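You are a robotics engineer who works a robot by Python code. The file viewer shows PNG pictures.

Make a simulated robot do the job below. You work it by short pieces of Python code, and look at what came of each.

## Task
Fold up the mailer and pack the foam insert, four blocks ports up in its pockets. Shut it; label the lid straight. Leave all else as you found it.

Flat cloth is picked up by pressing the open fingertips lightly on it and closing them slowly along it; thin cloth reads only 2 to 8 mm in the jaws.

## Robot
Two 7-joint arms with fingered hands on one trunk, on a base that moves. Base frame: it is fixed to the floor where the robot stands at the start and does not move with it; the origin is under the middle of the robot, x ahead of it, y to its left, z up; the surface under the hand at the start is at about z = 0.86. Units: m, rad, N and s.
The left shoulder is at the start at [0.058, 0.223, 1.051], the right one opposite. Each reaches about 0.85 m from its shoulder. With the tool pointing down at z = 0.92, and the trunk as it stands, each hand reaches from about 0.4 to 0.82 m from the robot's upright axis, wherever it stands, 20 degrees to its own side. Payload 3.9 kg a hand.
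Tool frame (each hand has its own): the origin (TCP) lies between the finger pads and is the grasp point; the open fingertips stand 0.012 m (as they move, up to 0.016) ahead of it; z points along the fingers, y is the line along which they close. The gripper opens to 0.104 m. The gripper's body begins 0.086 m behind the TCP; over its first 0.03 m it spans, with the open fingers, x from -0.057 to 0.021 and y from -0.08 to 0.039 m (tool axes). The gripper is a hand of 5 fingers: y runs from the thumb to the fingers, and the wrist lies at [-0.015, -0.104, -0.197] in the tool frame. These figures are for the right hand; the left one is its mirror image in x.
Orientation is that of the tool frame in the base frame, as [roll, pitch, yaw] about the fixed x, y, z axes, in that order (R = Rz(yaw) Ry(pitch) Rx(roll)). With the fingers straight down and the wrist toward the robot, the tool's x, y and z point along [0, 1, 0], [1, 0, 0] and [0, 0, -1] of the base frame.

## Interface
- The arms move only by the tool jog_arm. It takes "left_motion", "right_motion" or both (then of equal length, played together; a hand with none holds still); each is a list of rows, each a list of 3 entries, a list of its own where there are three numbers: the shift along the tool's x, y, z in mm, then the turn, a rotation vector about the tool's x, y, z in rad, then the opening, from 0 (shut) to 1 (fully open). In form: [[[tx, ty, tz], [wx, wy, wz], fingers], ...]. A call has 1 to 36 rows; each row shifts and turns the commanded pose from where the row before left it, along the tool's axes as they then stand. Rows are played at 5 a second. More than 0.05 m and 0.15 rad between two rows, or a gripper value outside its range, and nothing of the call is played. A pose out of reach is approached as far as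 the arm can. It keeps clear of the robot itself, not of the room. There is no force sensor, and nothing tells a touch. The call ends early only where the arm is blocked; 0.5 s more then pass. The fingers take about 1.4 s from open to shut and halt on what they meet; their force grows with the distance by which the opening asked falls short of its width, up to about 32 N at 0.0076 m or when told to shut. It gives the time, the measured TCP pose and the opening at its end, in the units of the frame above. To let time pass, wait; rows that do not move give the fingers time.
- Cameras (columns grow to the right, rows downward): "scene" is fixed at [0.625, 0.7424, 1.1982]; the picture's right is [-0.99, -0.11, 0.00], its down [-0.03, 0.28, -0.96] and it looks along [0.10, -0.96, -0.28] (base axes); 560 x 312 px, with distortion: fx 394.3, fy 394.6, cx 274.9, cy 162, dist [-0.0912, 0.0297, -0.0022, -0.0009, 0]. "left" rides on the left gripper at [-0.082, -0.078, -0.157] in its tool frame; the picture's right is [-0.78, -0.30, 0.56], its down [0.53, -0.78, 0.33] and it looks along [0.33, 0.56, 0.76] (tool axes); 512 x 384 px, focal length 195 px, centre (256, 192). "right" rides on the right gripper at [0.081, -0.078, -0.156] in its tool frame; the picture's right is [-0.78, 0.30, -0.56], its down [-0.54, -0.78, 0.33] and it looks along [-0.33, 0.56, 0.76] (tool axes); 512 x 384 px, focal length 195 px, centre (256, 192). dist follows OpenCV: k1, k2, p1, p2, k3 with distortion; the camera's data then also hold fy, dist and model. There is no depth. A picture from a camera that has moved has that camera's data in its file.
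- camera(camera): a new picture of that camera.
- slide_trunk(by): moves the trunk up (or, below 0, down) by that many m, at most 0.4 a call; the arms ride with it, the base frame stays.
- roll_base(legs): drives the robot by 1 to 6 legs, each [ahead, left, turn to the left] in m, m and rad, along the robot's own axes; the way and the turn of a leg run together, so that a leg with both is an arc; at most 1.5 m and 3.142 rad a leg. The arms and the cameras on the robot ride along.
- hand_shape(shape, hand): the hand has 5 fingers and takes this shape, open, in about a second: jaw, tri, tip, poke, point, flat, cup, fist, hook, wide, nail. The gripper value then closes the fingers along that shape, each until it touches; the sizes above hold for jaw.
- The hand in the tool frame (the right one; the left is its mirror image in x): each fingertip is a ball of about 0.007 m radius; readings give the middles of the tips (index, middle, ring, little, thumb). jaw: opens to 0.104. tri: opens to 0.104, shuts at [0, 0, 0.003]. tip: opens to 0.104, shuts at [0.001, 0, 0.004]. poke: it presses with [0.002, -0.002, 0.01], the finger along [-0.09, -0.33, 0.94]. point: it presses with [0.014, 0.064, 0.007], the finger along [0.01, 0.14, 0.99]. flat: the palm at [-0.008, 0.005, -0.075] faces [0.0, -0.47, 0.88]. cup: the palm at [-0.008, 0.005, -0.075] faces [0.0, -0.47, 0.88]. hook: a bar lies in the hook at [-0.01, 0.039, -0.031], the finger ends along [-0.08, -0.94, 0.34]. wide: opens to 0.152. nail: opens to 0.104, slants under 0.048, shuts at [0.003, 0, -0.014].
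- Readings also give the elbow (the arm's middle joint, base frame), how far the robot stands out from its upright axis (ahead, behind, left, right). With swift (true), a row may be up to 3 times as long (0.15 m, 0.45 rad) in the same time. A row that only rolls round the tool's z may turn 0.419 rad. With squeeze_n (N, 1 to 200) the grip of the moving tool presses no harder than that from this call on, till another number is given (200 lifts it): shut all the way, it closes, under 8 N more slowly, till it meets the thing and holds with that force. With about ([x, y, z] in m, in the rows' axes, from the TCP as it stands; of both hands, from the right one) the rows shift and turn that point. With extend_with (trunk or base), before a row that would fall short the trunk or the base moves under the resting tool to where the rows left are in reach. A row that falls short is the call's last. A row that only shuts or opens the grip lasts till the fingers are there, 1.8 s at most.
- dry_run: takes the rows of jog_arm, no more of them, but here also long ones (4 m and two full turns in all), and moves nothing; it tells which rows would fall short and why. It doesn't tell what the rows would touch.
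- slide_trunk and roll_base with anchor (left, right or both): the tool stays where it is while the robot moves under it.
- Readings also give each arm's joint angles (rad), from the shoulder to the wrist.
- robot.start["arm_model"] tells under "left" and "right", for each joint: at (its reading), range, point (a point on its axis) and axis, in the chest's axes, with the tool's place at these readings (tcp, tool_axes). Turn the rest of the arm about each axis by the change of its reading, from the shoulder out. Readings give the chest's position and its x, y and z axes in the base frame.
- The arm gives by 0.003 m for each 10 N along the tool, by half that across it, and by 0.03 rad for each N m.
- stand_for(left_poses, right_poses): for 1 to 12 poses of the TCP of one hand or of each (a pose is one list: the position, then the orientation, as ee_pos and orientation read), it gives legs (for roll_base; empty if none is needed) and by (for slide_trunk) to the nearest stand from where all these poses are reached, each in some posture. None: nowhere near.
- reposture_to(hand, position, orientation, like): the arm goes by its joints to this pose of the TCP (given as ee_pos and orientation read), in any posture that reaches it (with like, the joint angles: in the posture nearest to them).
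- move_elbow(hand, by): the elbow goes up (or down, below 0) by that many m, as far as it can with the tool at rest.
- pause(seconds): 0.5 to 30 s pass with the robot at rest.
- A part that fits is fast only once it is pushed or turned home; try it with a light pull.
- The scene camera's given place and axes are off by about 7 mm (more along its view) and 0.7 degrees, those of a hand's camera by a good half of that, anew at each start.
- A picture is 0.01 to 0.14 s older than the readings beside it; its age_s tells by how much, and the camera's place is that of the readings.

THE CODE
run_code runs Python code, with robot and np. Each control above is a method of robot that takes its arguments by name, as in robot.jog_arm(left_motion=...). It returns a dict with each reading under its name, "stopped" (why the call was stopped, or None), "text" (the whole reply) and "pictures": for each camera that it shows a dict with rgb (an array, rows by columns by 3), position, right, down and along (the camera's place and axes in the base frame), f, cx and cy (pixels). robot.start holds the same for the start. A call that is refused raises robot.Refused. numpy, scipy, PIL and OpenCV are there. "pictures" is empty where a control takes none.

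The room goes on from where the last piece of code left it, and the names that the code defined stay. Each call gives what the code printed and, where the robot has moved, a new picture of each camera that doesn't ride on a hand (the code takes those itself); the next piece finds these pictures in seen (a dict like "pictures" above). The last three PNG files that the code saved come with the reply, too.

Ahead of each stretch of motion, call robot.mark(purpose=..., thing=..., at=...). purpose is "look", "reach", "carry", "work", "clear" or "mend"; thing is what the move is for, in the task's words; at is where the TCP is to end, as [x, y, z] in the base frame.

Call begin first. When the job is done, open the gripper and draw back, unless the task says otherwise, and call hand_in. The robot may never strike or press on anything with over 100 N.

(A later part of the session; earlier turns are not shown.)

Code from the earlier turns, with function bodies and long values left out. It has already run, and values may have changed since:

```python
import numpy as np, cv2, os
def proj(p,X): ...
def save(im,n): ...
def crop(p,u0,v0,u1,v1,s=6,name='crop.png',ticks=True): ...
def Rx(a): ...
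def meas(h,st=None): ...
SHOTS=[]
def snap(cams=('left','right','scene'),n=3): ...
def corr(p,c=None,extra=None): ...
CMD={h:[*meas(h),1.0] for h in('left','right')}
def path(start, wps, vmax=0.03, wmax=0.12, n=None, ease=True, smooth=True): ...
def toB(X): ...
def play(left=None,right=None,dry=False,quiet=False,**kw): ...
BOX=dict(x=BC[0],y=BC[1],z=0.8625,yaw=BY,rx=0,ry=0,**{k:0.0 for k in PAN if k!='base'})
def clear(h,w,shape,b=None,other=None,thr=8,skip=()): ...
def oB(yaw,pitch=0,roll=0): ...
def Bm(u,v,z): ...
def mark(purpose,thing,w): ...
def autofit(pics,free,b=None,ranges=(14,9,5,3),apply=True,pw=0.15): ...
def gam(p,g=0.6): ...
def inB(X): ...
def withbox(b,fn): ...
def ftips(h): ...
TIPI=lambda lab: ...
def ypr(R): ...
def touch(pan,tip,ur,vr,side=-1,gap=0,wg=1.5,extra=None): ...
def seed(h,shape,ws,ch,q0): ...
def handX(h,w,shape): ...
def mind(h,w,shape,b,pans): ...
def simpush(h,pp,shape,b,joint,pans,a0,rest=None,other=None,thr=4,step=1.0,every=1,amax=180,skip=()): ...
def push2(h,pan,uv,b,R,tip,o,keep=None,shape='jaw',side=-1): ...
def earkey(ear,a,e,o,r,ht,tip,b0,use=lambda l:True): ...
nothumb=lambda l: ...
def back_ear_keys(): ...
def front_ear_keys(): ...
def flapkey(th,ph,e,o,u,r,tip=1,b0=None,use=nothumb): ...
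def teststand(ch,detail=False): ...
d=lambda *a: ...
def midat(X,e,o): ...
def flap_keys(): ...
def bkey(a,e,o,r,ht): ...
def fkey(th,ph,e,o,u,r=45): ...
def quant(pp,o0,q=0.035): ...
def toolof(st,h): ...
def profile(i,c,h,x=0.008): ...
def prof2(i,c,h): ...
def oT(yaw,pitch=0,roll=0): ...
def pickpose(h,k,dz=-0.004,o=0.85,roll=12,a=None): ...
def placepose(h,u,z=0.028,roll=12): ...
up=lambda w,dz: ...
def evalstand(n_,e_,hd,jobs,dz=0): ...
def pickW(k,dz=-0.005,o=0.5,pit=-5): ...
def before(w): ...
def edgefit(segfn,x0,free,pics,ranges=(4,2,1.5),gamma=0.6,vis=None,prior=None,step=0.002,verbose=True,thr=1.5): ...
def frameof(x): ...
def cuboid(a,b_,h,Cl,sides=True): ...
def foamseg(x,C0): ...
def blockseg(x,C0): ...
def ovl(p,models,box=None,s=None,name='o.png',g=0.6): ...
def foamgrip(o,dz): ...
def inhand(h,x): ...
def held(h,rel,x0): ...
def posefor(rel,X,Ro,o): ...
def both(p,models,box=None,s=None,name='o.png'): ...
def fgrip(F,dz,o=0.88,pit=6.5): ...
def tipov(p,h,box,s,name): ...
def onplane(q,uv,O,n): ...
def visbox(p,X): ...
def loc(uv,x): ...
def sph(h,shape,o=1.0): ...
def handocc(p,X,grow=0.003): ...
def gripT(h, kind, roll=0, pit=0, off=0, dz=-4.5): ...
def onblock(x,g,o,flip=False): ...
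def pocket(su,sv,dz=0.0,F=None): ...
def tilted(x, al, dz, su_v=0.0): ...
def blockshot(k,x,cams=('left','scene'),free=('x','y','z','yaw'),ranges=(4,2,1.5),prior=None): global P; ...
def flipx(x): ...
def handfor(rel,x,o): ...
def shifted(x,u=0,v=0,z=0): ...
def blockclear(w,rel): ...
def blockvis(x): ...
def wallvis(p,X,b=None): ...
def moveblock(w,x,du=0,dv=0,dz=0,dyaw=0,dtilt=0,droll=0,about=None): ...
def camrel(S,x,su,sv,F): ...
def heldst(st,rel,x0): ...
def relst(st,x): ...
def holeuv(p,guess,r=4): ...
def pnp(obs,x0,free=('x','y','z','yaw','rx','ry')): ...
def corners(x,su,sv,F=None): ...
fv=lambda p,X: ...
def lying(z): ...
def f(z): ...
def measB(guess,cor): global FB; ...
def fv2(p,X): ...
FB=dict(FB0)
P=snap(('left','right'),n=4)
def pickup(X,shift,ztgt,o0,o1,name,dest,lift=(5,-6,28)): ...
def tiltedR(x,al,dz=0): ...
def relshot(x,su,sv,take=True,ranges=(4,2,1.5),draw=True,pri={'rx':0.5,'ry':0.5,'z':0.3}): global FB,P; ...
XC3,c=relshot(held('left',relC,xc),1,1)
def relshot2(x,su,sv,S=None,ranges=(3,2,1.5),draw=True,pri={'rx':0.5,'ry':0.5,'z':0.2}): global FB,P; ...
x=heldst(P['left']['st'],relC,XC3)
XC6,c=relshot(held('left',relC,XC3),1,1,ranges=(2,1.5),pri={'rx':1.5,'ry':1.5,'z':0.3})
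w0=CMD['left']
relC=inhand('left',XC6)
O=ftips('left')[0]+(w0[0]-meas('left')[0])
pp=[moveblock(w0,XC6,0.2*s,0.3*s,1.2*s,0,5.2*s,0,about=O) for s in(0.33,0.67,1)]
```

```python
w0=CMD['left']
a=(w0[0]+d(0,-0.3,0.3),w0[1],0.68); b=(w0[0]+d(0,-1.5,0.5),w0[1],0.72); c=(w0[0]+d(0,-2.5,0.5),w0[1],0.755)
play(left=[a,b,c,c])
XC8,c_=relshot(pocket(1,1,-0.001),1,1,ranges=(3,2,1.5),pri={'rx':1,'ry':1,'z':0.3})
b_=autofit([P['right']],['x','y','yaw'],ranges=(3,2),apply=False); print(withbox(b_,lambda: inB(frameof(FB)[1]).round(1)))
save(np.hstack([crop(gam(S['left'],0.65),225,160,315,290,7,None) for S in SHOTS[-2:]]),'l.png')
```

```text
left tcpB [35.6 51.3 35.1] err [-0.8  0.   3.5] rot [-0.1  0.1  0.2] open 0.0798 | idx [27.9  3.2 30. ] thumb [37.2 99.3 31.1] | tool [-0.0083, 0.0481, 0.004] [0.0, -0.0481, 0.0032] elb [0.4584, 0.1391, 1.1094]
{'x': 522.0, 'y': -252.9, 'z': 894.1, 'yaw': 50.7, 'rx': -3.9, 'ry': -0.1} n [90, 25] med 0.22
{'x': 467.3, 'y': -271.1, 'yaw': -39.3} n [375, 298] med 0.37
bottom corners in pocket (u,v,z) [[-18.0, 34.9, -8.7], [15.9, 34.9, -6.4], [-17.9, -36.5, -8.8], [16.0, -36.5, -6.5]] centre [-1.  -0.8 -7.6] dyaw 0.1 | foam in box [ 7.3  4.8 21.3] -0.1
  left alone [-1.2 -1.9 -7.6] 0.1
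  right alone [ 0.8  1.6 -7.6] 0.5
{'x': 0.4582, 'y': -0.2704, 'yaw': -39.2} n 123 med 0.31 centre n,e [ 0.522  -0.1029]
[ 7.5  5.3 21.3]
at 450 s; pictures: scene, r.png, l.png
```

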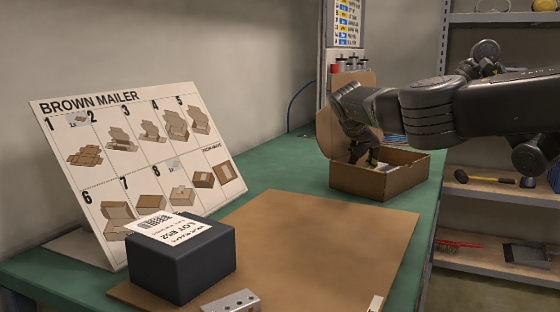

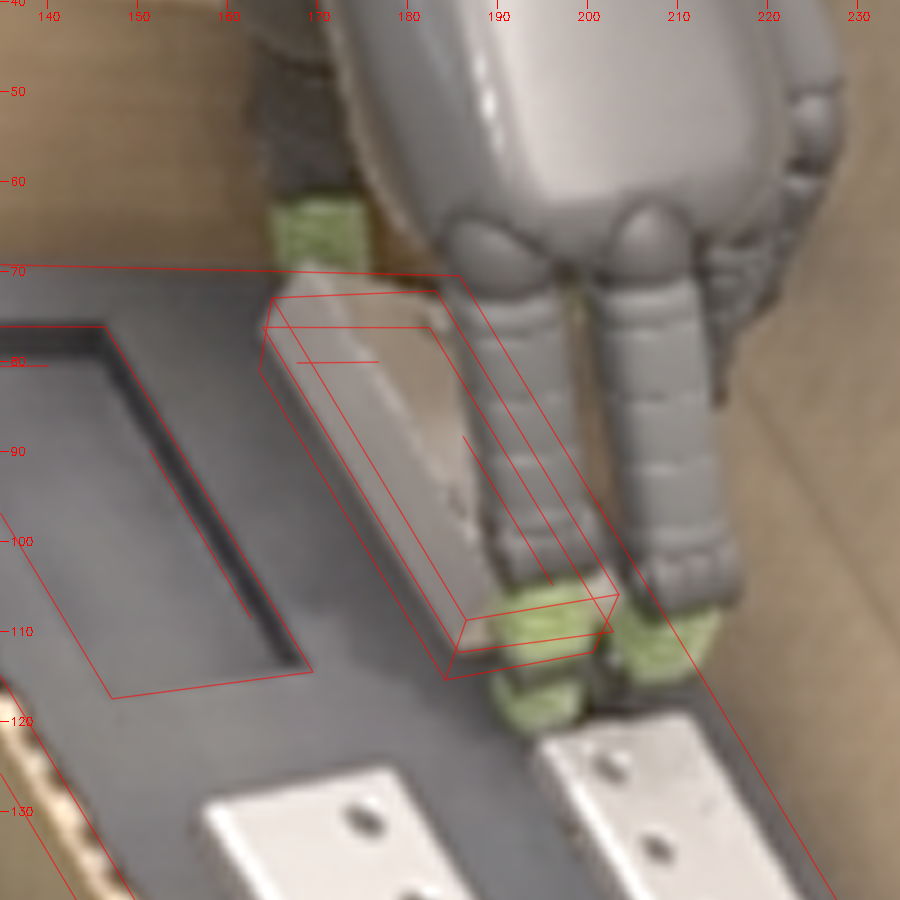

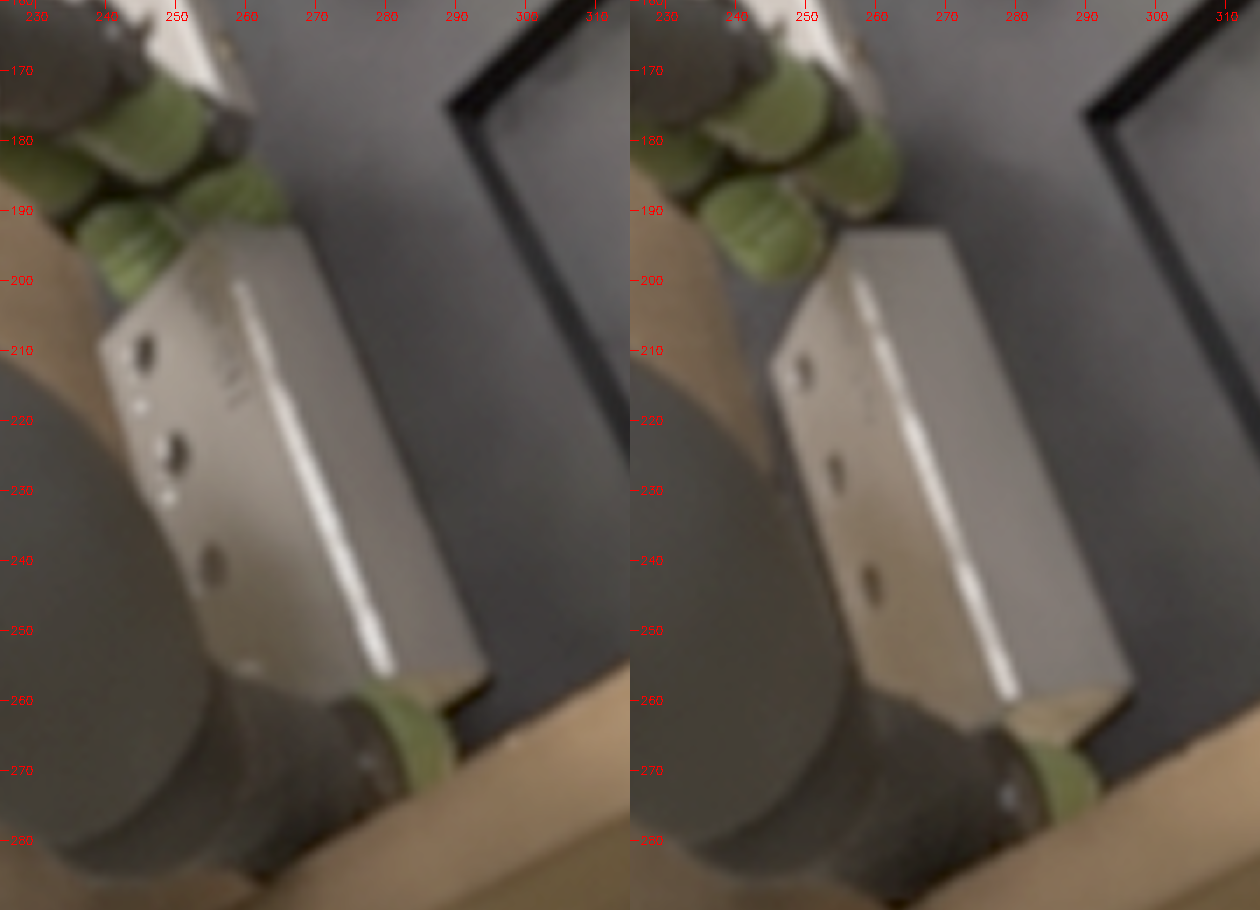

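```python
def rolled(x,ph):
    R,t=frameof(x); E=t+R@[0,x['b'],-x['h']]; R2=R@Rx(ph); t2=E-R2@[0,x['b'],-x['h']]
    y=dict(x); y.update(x=t2[0],y=t2[1],z=t2[2],rx=ph); return y
x0=rolled(shifted(pocket(1,1),-1.2,0,8),15)
XC9=edgefit(blockseg,x0,['x','y','z','yaw','rx','ry'],[P['left'],P['right']],ranges=(3,2,1.5),gamma=1,vis=wallvis,prior={'rx':0.5,'ry':1.5,'z':0.5})
print(corners(XC9,1,1).round(1).tolist()); R_,t_=frameof(XC9); print('tips',((ftips('left')[[0,1,4]]-t_)@R_*1000).round(1).tolist())
for p,nm in ((P['left'],'l.png'),(P['right'],'r.png')):
    uv=proj(corr(p),t_)[0]; m=60 if nm=='l.png' else 40
    ovl(p,[(blockseg,XC9),(foamseg,FB)],name=nm,box=(uv[0]-m,uv[1]-m,uv[0]+m,uv[1]+m))
```

```text
{'x': 526.2, 'y': -255.3, 'z': 896.8, 'yaw': 50.4, 'rx': 19.7, 'ry': 0.5} n [125, 92] med 0.2
[[-19.3, 35.6, 1.5], [12.7, 35.4, -10.0], [-19.6, -35.7, 2.1], [12.4, -36.0, -9.3]]
tips [[-51.2, 12.3, -9.4], [-49.4, -2.2, 0.5], [44.9, 4.7, -4.7]]
at 450 s; pictures: l.png, r.png
```

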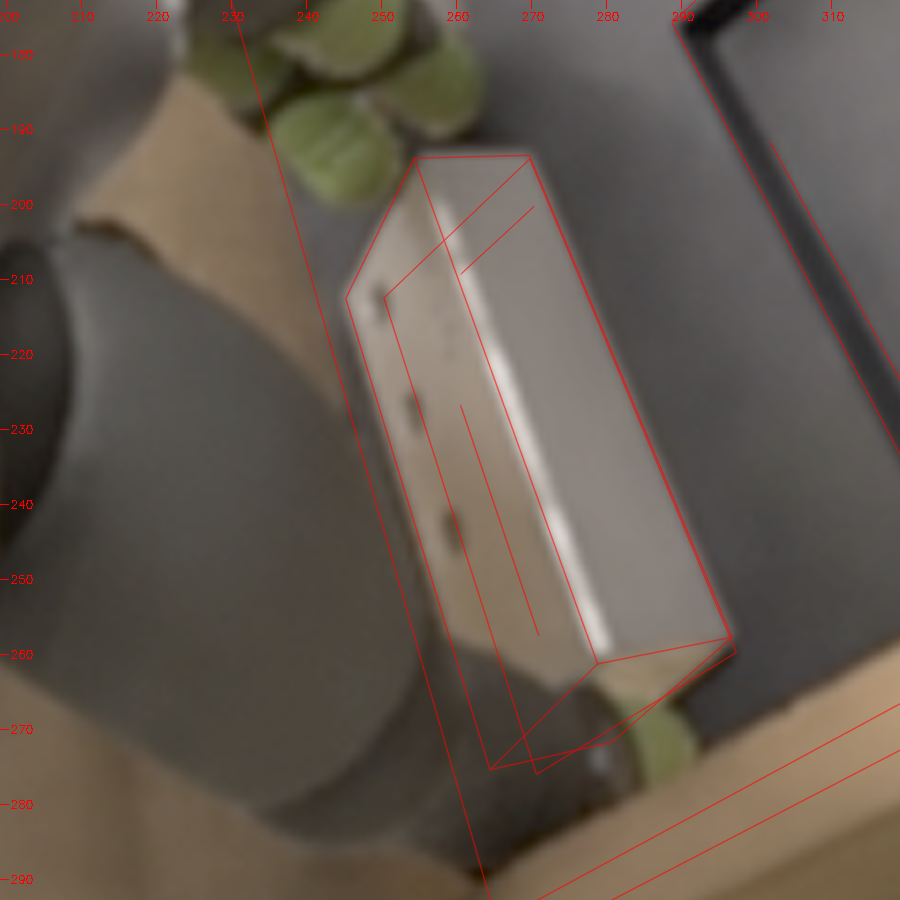

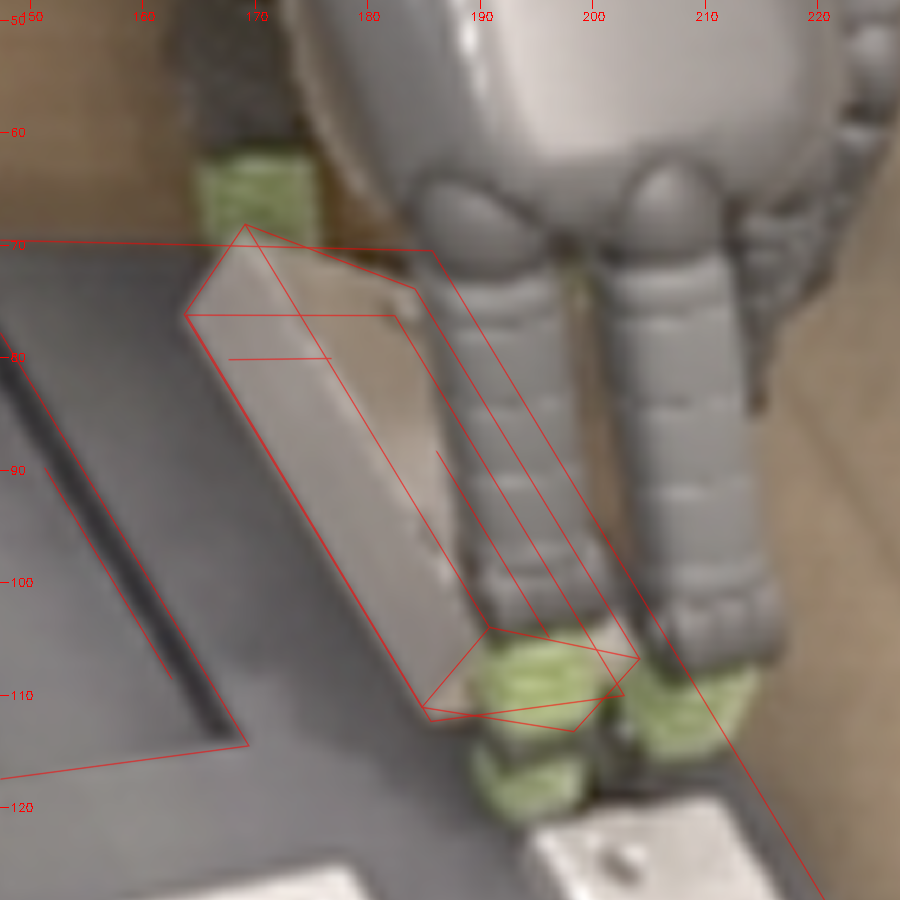

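```python
w0=CMD['left']; mark('mend','block C',w0[0]+d(1,2,2))
a=(w0[0]+d(0,1.5,0),w0[1],0.70); b=(w0[0]+d(0,2.6,0),w0[1],0.645)
play(left=[a,b,b])
XC10,c_=relshot(XC9,1,1,ranges=(2,1.5),pri={'rx':0.7,'ry':1.5,'z':0.5})
R_,t_=frameof(XC10); print('tips',((ftips('left')[[0,1,4]]-t_)@R_*1000).round(1).tolist())
```

```text
left tcpB [38.2 54.3 36. ] err [1.9 0.5 4.4] rot [-0.4  0.3  0.1] open 0.0657 | idx [30.8 12.8 30.6] thumb [40.1 95.7 32.5] | tool [-0.0082, 0.0415, 0.0045] [0.0005, -0.0415, 0.0027] elb [0.4561, 0.1396, 1.1096]
{'x': 526.7, 'y': -255.2, 'z': 896.6, 'yaw': 50.0, 'rx': 19.5, 'ry': 0.5} n [125, 86] med 0.18
{'x': 466.7, 'y': -271.5, 'yaw': -39.3} n [352, 299] med 0.32
bottom corners in pocket (u,v,z) [[-18.4, 36.9, 1.2], [13.6, 36.4, -10.1], [-19.3, -34.5, 1.8], [12.8, -35.0, -9.5]] centre [-2.8  1.  -4.2] dyaw -0.7 | foam in box [ 7.1  4.1 21.3] -0.0
  left alone [-2.6 -0.3 -4.2] -0.7
  right alone [-2.8  1.1 -4.2] -0.5
tips [[-42.1, 9.9, -7.6], [-41.7, -3.6, 2.9], [41.0, 3.0, -2.5]]
at 451 s; pictures: scene, l.png, r.png
```

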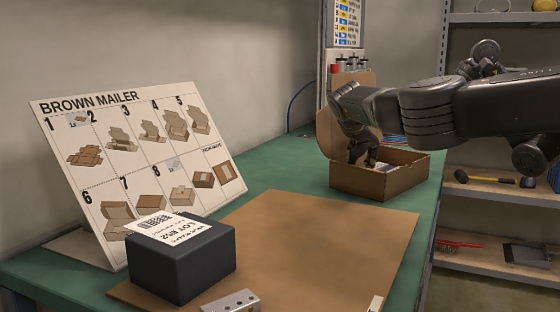

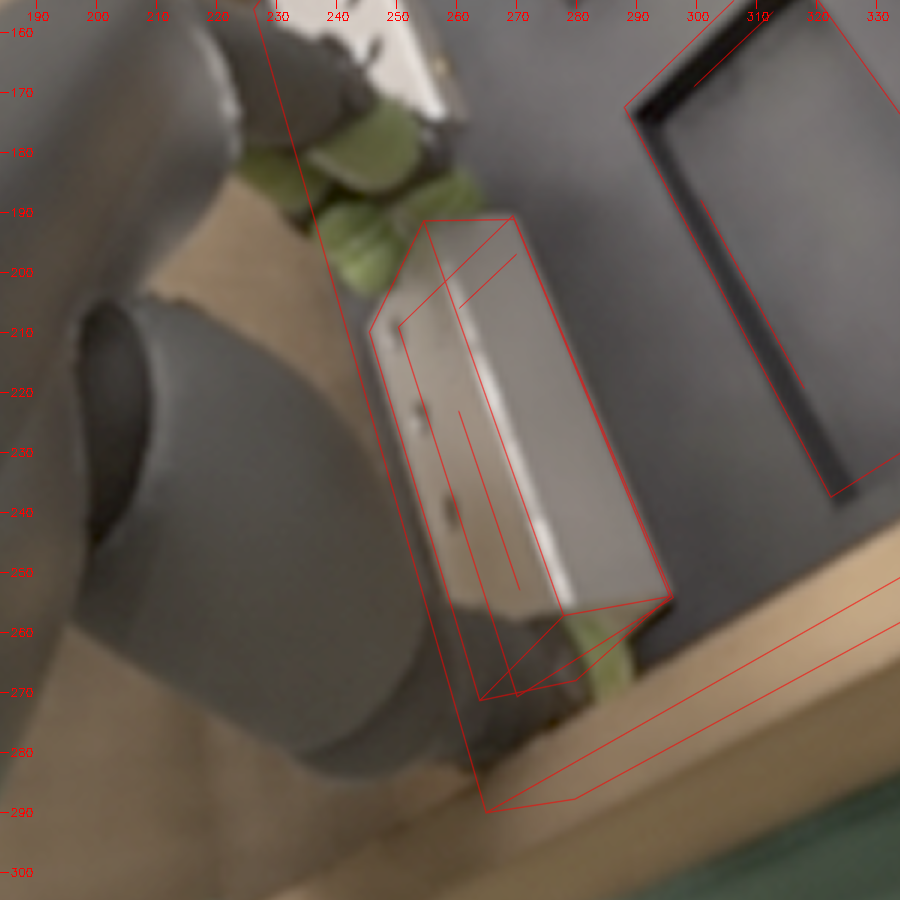

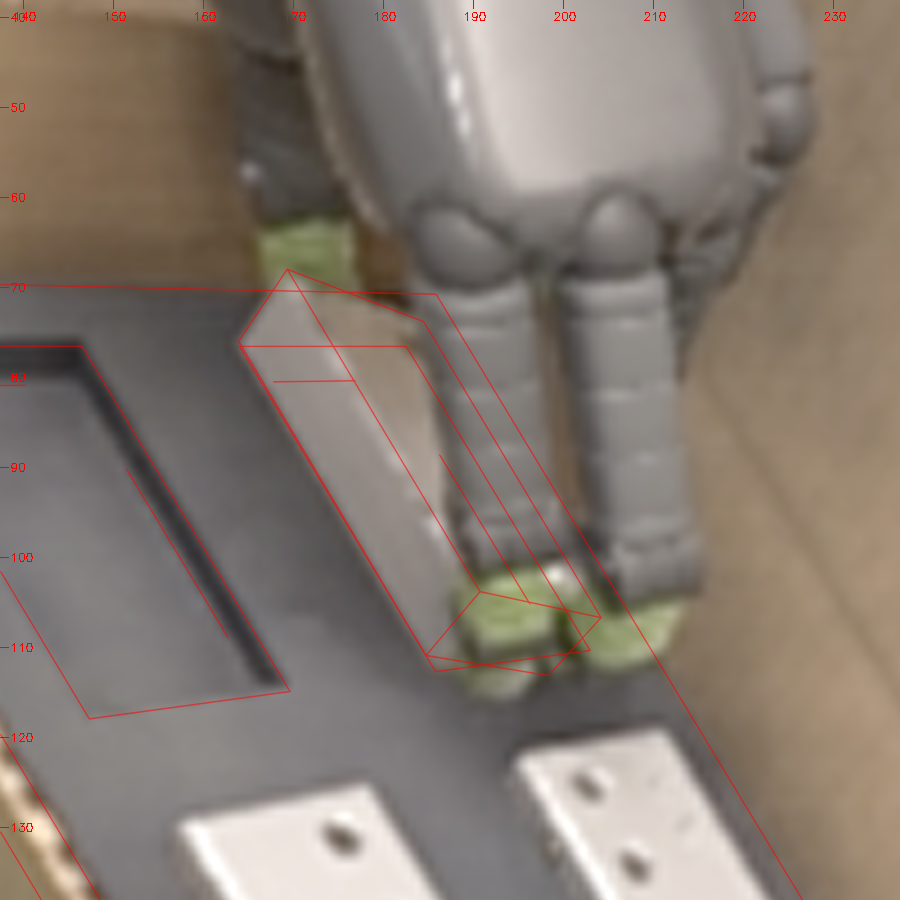

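```python
w0=CMD['left']; relC=inhand('left',XC10); R_,t_=frameof(XC10); E=t_+R_@[0,0.017,-0.018]+np.array([0,0,-0.0035])
pp=[moveblock(w0,XC10,3.0*s2,0,0.8*s,0,0,-12*s,about=E) for s,s2 in((0.2,0.15),(0.45,0.4),(0.75,0.75),(1,1))]
print([clear('left',(w[0]+np.array([0,0,0.003]),w[1],0.68),'tri',thr=4) for w in pp],ypr(pp[-1][1]))
r=play(left=pp,dry=True)
if 'every row is in reach' in r['text']:
    play(left=pp)
    XC11,c_=relshot(held('left',relC,XC10),1,1,ranges=(4,2,1.5),pri={'rx':0.2,'ry':1.0,'z':0.3})
    crop(gam(P['left'],0.65),225,165,315,280,8,'c.png')
```

```text
[['earBL:th 4', 'inL:th 2'], ['earBL:th 4', 'inL:th 2'], ['earBL:th 4', 'inL:th 2'], ['earBL:th 4', 'inL:th 2']] [-90.70802471   0.9834084   27.13267811]
4 rows: ['every row is in reach']
left tcpB [36.5 55.2 37.4] err [0.  1.3 2.1] rot [ 0.  -0.1  0.3] open 0.0664 | idx [29.8 12.5 30. ] thumb [38.8 96.6 34.7] | tool [-0.009, 0.0427, 0.0044] [0.0005, -0.0415, 0.0027] elb [0.4751, 0.1778, 1.1082]
{'x': 526.7, 'y': -257.6, 'z': 895.4, 'yaw': 48.9, 'rx': 16.7, 'ry': -0.6} n [124, 42] med 0.14
{'x': 465.9, 'y': -270.7, 'yaw': -40.1} n [255, 284] med 0.43
bottom corners in pocket (u,v,z) [[-15.7, 35.8, -0.4], [16.8, 35.3, -10.2], [-17.0, -35.6, -1.1], [15.6, -36.1, -10.9]] centre [-0.1 -0.2 -5.6] dyaw -1.0 | foam in box [ 5.9  4.2 21.3] -0.9
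  left alone [ 0.2 -2.1 -5.6] -1.3
  right alone [-0.4  0.9 -5.6] -0.6
at 453 s; pictures: scene, l.png, r.png, c.png
```

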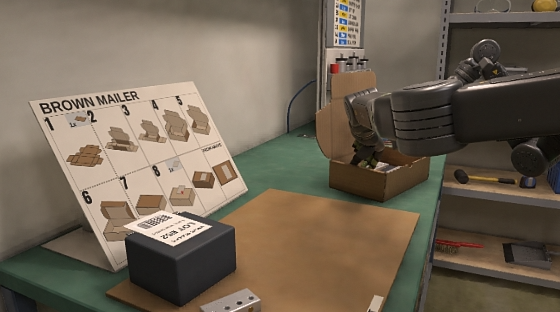

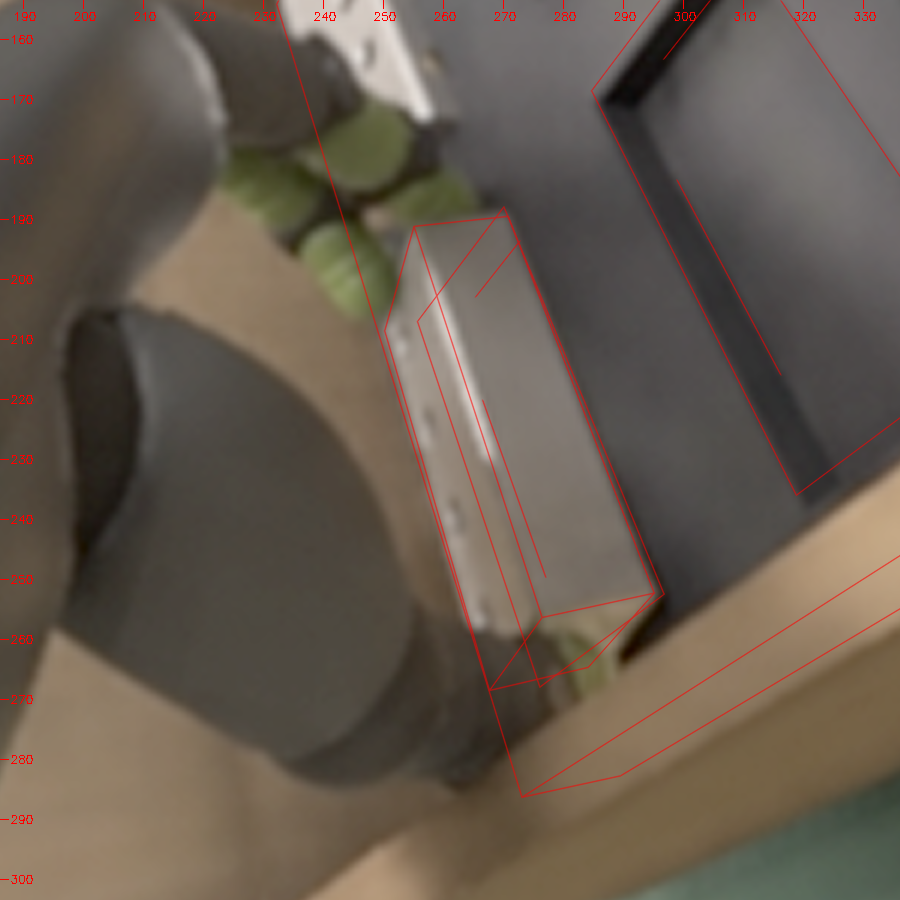

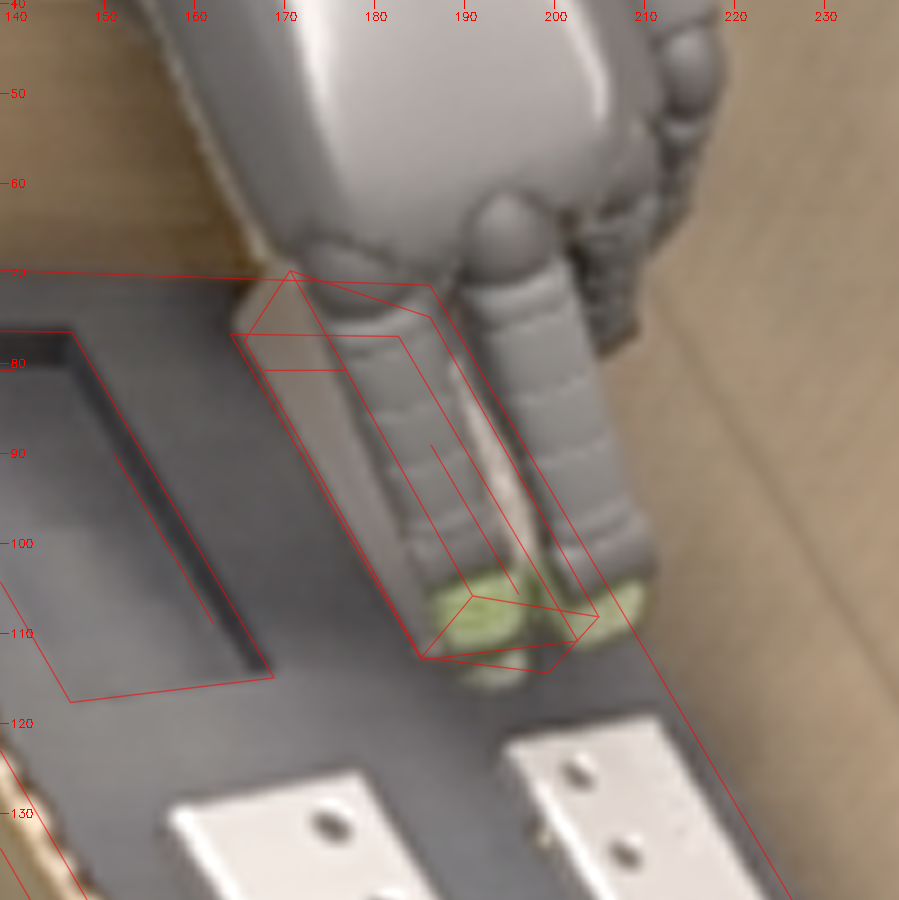

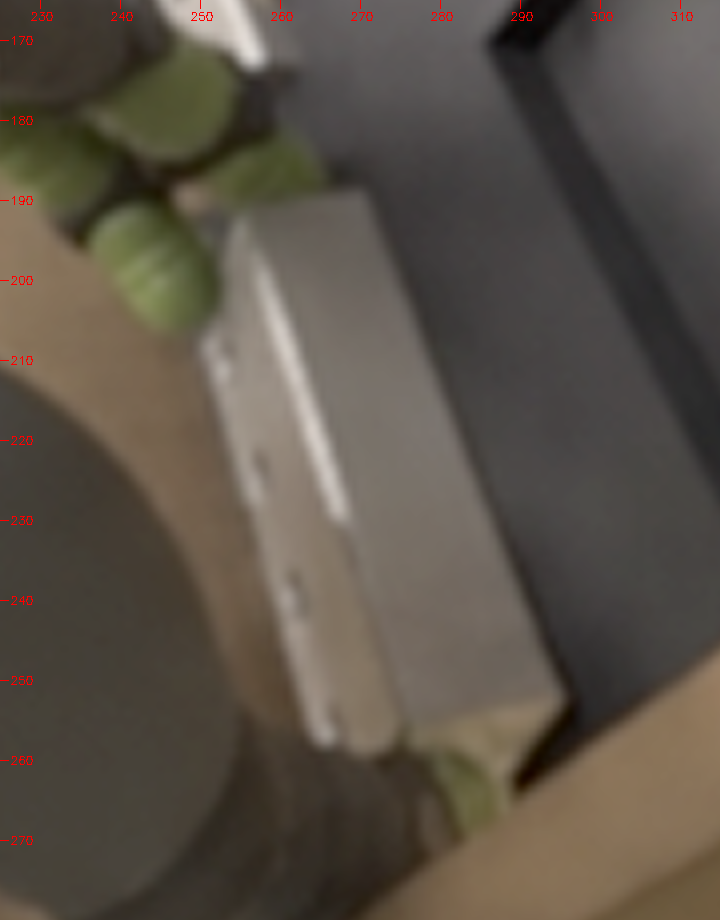

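```python
FB.update(x=0.4671,y=-0.2711,yaw=-39.3)
w0=CMD['left']
a=(w0[0]+d(0.6,0,-0.8),w0[1],0.645); b=(a[0]+d(0,-0.8,0),w0[1],0.69); c=(a[0]+d(0,-2,1),w0[1],0.735)
play(left=[a,b,c,c])
XC12,c_=relshot(XC11,1,1,ranges=(4,2,1.5),pri={'rx':0.2,'ry':1.0,'z':0.3})
crop(gam(P['left'],0.65),225,165,315,280,8,'c.png');
```

```text
left tcpB [35.5 51.8 36.4] err [-1.6 -0.1  0.9] rot [0.  0.1 0.1] open 0.0781 | idx [29.8  3.2 29.7] thumb [37.7 99.7 33.4] | tool [-0.0078, 0.0486, 0.0045] [0.0002, -0.0479, 0.0026] elb [0.4709, 0.1772, 1.109]
{'x': 525.4, 'y': -253.5, 'z': 899.8, 'yaw': 51.3, 'rx': 18.6, 'ry': -0.5} n [129, 43] med 0.21
{'x': 466.1, 'y': -271.0, 'yaw': -40.5} n [236, 262] med 0.49
bottom corners in pocket (u,v,z) [[-22.2, 37.3, 4.6], [10.1, 38.4, -6.2], [-20.0, -34.1, 4.0], [12.2, -33.0, -6.8]] centre [-5.   2.1 -1.1] dyaw 1.7 | foam in box [ 6.4  4.1 21.3] -1.2
  left alone [-5.1  2.  -1.1] 2.0
  right alone [-4.8 -1.9 -1.1] 0.6
at 454 s; pictures: scene, l.png, r.png, c.png
```

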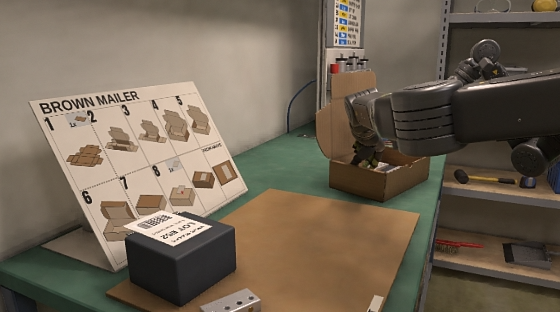

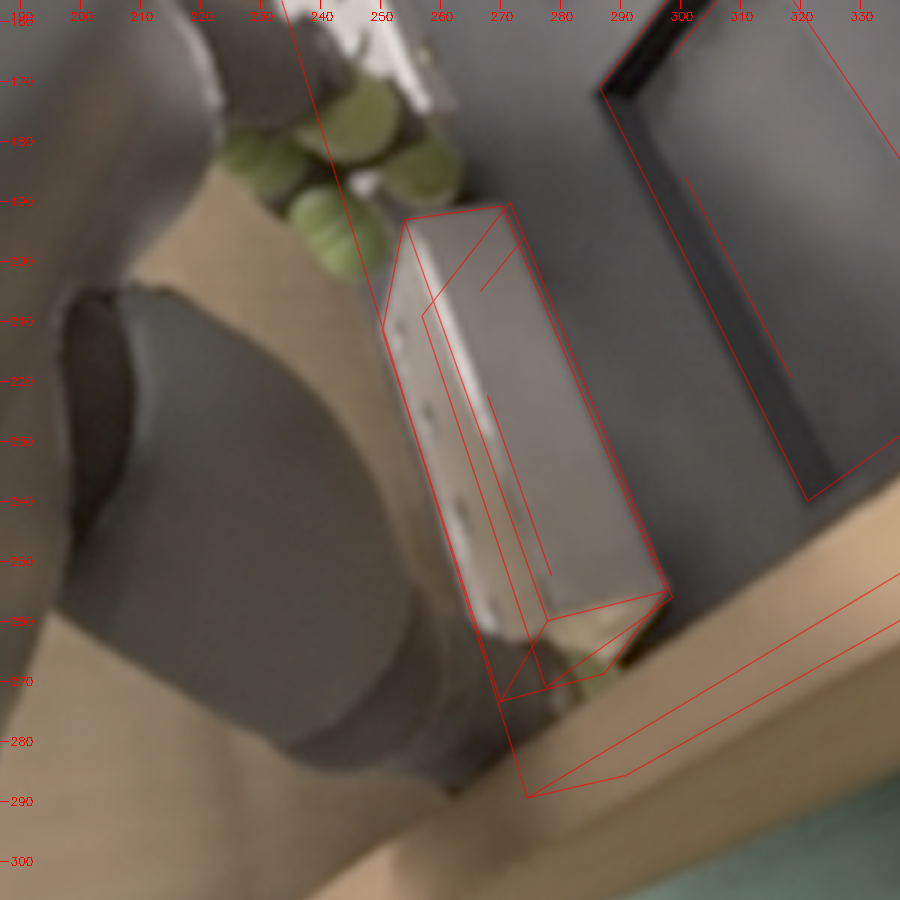

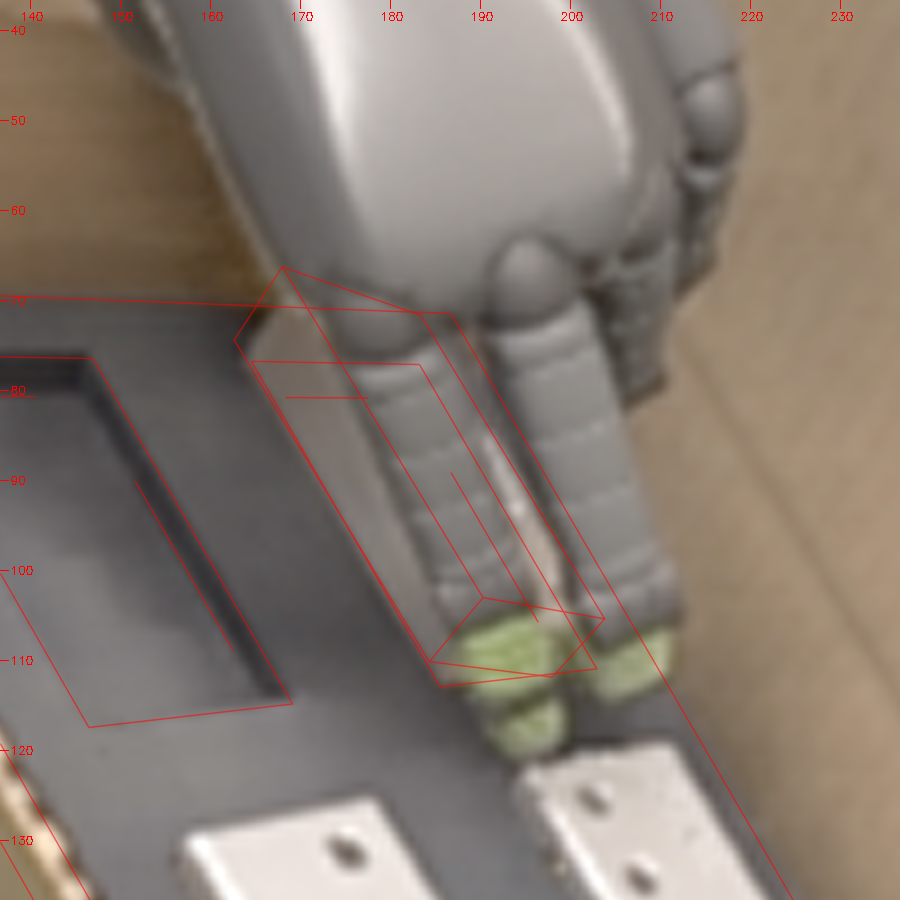

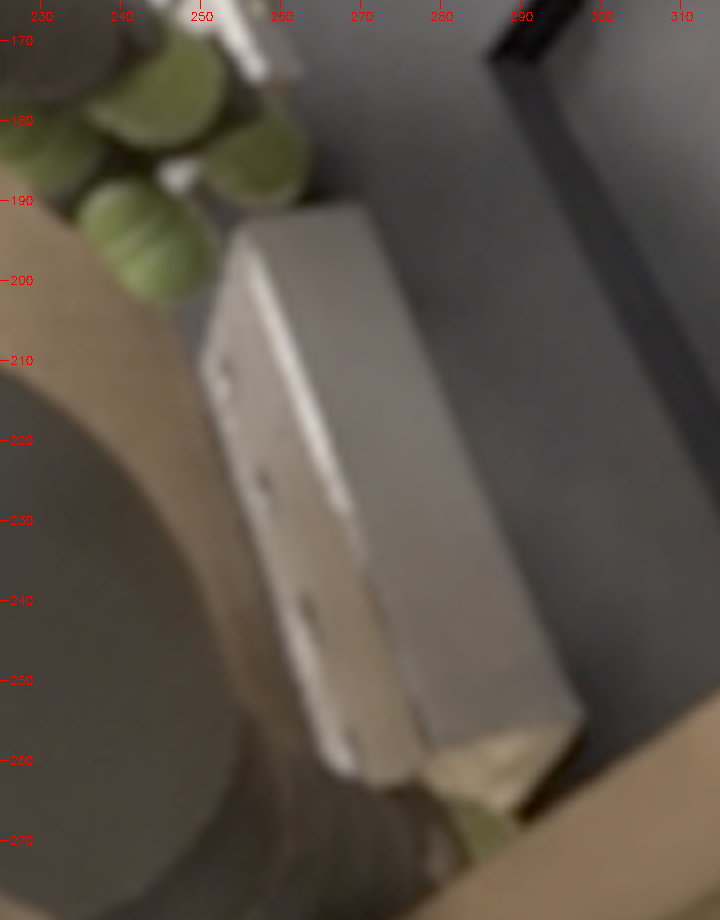

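```python
w0=CMD['left']; R1=oB(-90.5,0,22)
def idxat(u,v,z,o=0.0,R=None):
    R=R1 if R is None else R
    return (Bm(u,v,z)-R@np.array([-0.0075,0.007+0.052*o,0.004]),R,o)
a=(w0[0]+d(0,0,9),w0[1],0.735); b=(w0[0]+d(1,1,19),w0[1],0.66); c=idxat(32,52,50); 
pp=[a,b]+quant(path(b,[c],n=5,ease=False),0.66,0.03)
e1=idxat(32.3,52,45); e2=idxat(33.2,52,41.5); e3=idxat(33,52,38.5)
print([clear('left',w,'tri',thr=4) for w in pp+[e1,e3]],[round(w[2],2) for w in pp])
mark('mend','block C',e3)
r=play(left=pp+[c,e1,e2,e3],dry=True)
if 'every row is in reach' in r['text']:
    play(left=pp+[c])
    print((toB(ftips('left')[[0,1,4]])*1000).round(1).tolist())
    P=snap(('left','right')); crop(gam(P['left'],0.65),225,175,325,290,8,'l.png'); crop(gam(P['right'],0.65),140,40,240,140,8,'r.png');
```

```text
[['inL:th 2'], [], [], [], [], [], [], [], []] [0.73, 0.66, 0.53, 0.4, 0.26, 0.13, 0.0]
11 rows: ['every row is in reach']
left tcpB [37.5 58.6 58.7] err [-0.  -0.4  2.2] rot [ 0.1  0.2 -0.2] open 0.0 | idx [30.9 55.  50.3] thumb [39.8 68.9 56.1] | tool [-0.0092, 0.0037, 0.0054] [0.0011, -0.0103, 0.0032] elb [0.4753, 0.1643, 1.1189]
[[30.9, 55.0, 50.3], [46.7, 53.2, 57.7], [39.8, 68.9, 56.1]]
at 456 s; pictures: scene, l.png, r.png
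```

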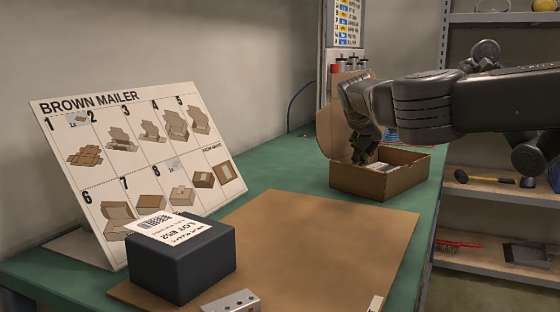

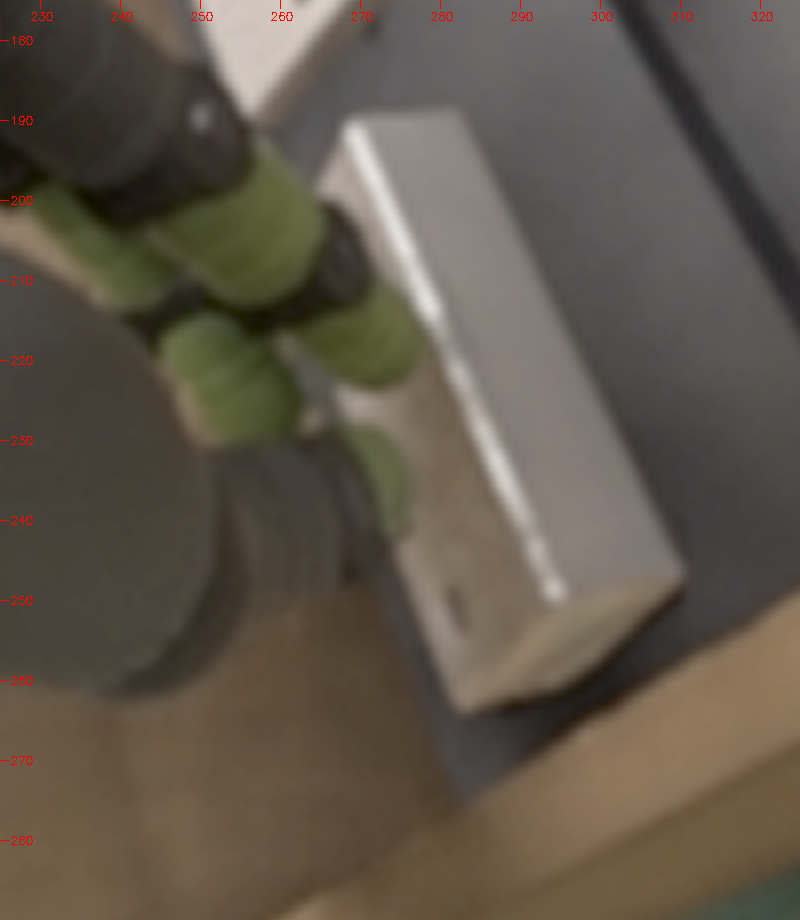

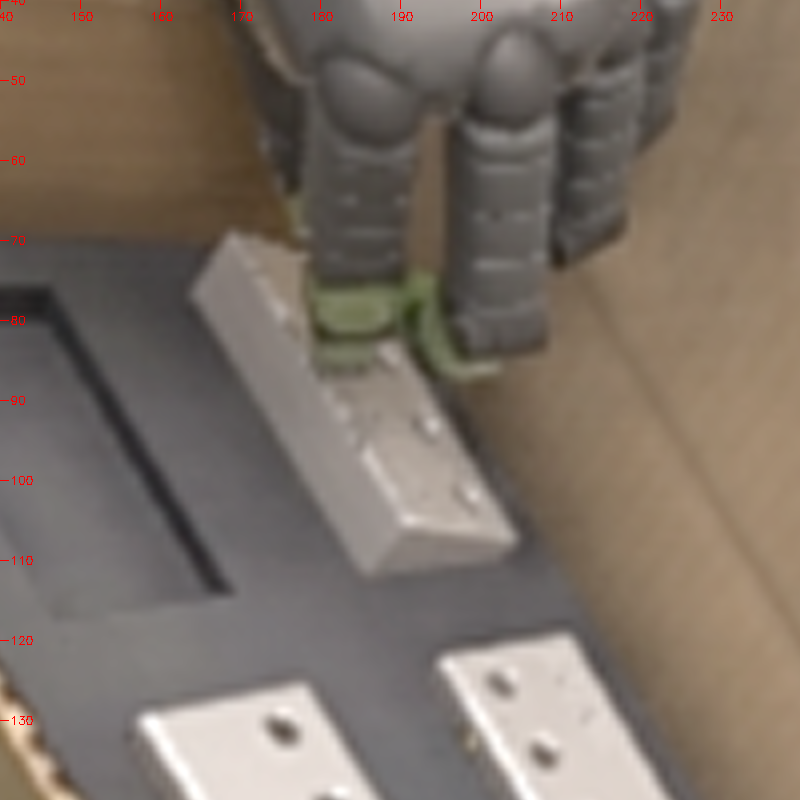

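```python
FB.update(x=0.4668,y=-0.2711,yaw=-39.6)
x0=rolled(shifted(pocket(1,1),-1.0,0,8),17)
XC13,c_=relshot(x0,1,1,take=False,ranges=(3,2,1.5),pri={'rx':0.2,'ry':1.0,'z':0.3})
print('block in box',inB(frameof(XC13)[1]).round(1))
```

```text
{'x': 527.2, 'y': -255.5, 'z': 895.8, 'yaw': 51.1, 'rx': 20.1, 'ry': 0.1} n [127, 137] med 0.25
{'x': 467.0, 'y': -271.0, 'yaw': -39.3} n [348, 316] med 0.33
bottom corners in pocket (u,v,z) [[-18.7, 36.0, 0.9], [13.3, 36.2, -10.8], [-18.1, -35.4, 1.0], [13.9, -35.1, -10.7]] centre [-2.4  0.4 -4.9] dyaw 0.5 | foam in box [ 7.   4.7 21.3] -0.1
  left alone [-2.4  0.2 -4.9] 0.2
  right alone [-2.6  0.3 -4.9] 1.1
block in box [43.8 54.8 33.3]
at 456 s; pictures: l.png, r.png
```

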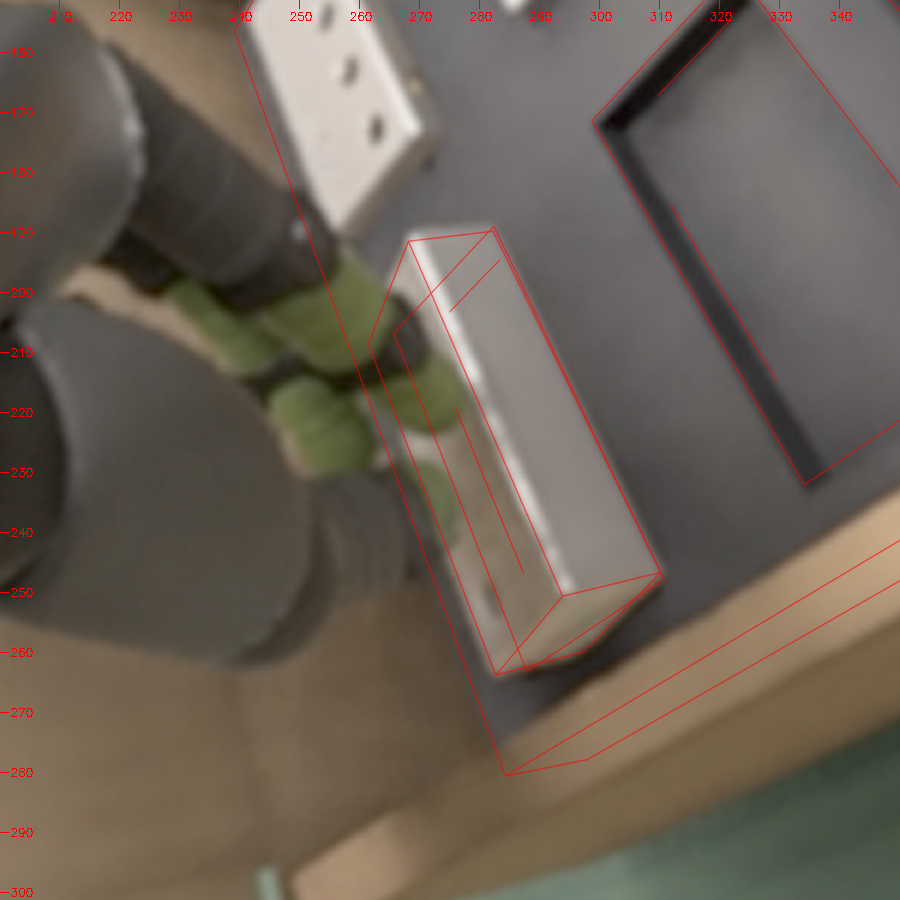

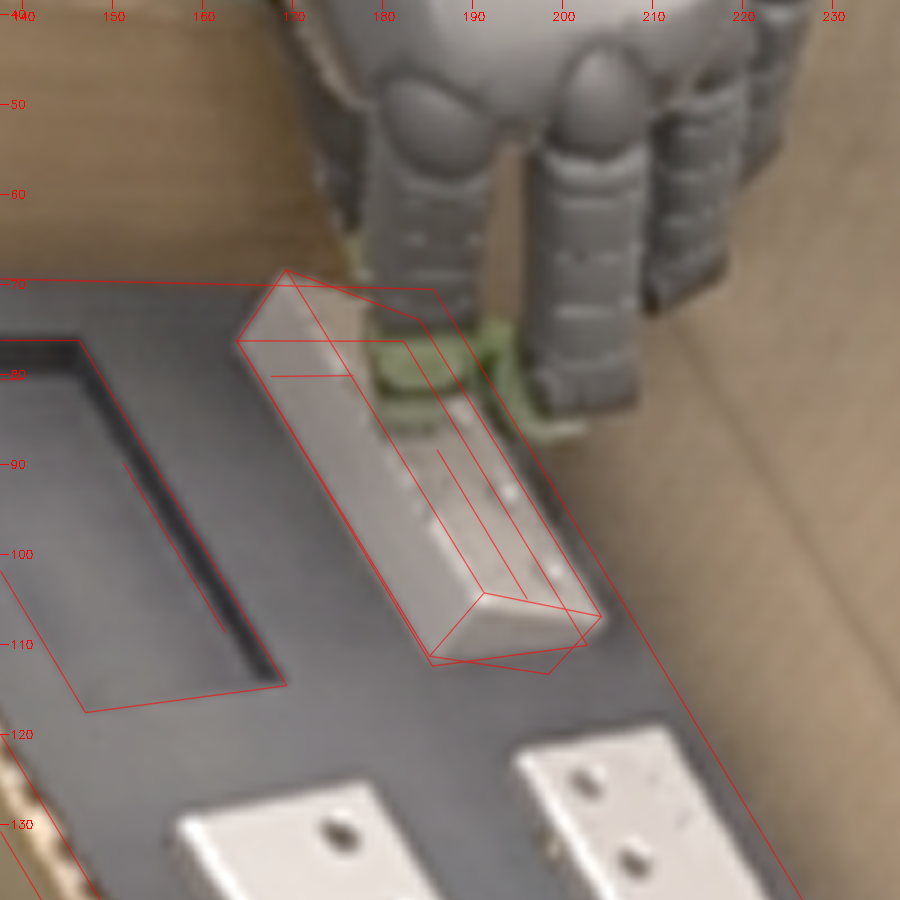

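```python
e1=idxat(32.6,52,46); e2=idxat(33.0,52,43); e3=idxat(33.2,52,40.5)
play(left=[e1,e2,e3,e3])
print((toB(ftips('left')[[0,1,4]])*1000).round(1).tolist())
P=snap(('left','right')); crop(gam(P['left'],0.65),225,175,325,290,8,'l.png'); save(np.hstack([crop(gam(S['right'],0.65),150,50,220,130,9,None) for S in SHOTS[-2:]]),'r.png')
```

```text
left tcpB [38.6 59.5 48.1] err [-0.2  0.5  1.1] rot [ 0.1  0.2 -0.2] open 0.0 | idx [29.8 60.6 41.9] thumb [38.8 58.3 48.3] | tool [-0.0104, -0.001, 0.0025] [0.0003, 0.0012, -0.0001] elb [0.4727, 0.1652, 1.1168]
[[29.8, 60.6, 41.9], [48.5, 58.4, 48.2], [38.8, 58.3, 48.3]]
at 458 s; pictures: scene, l.png, r.png
```

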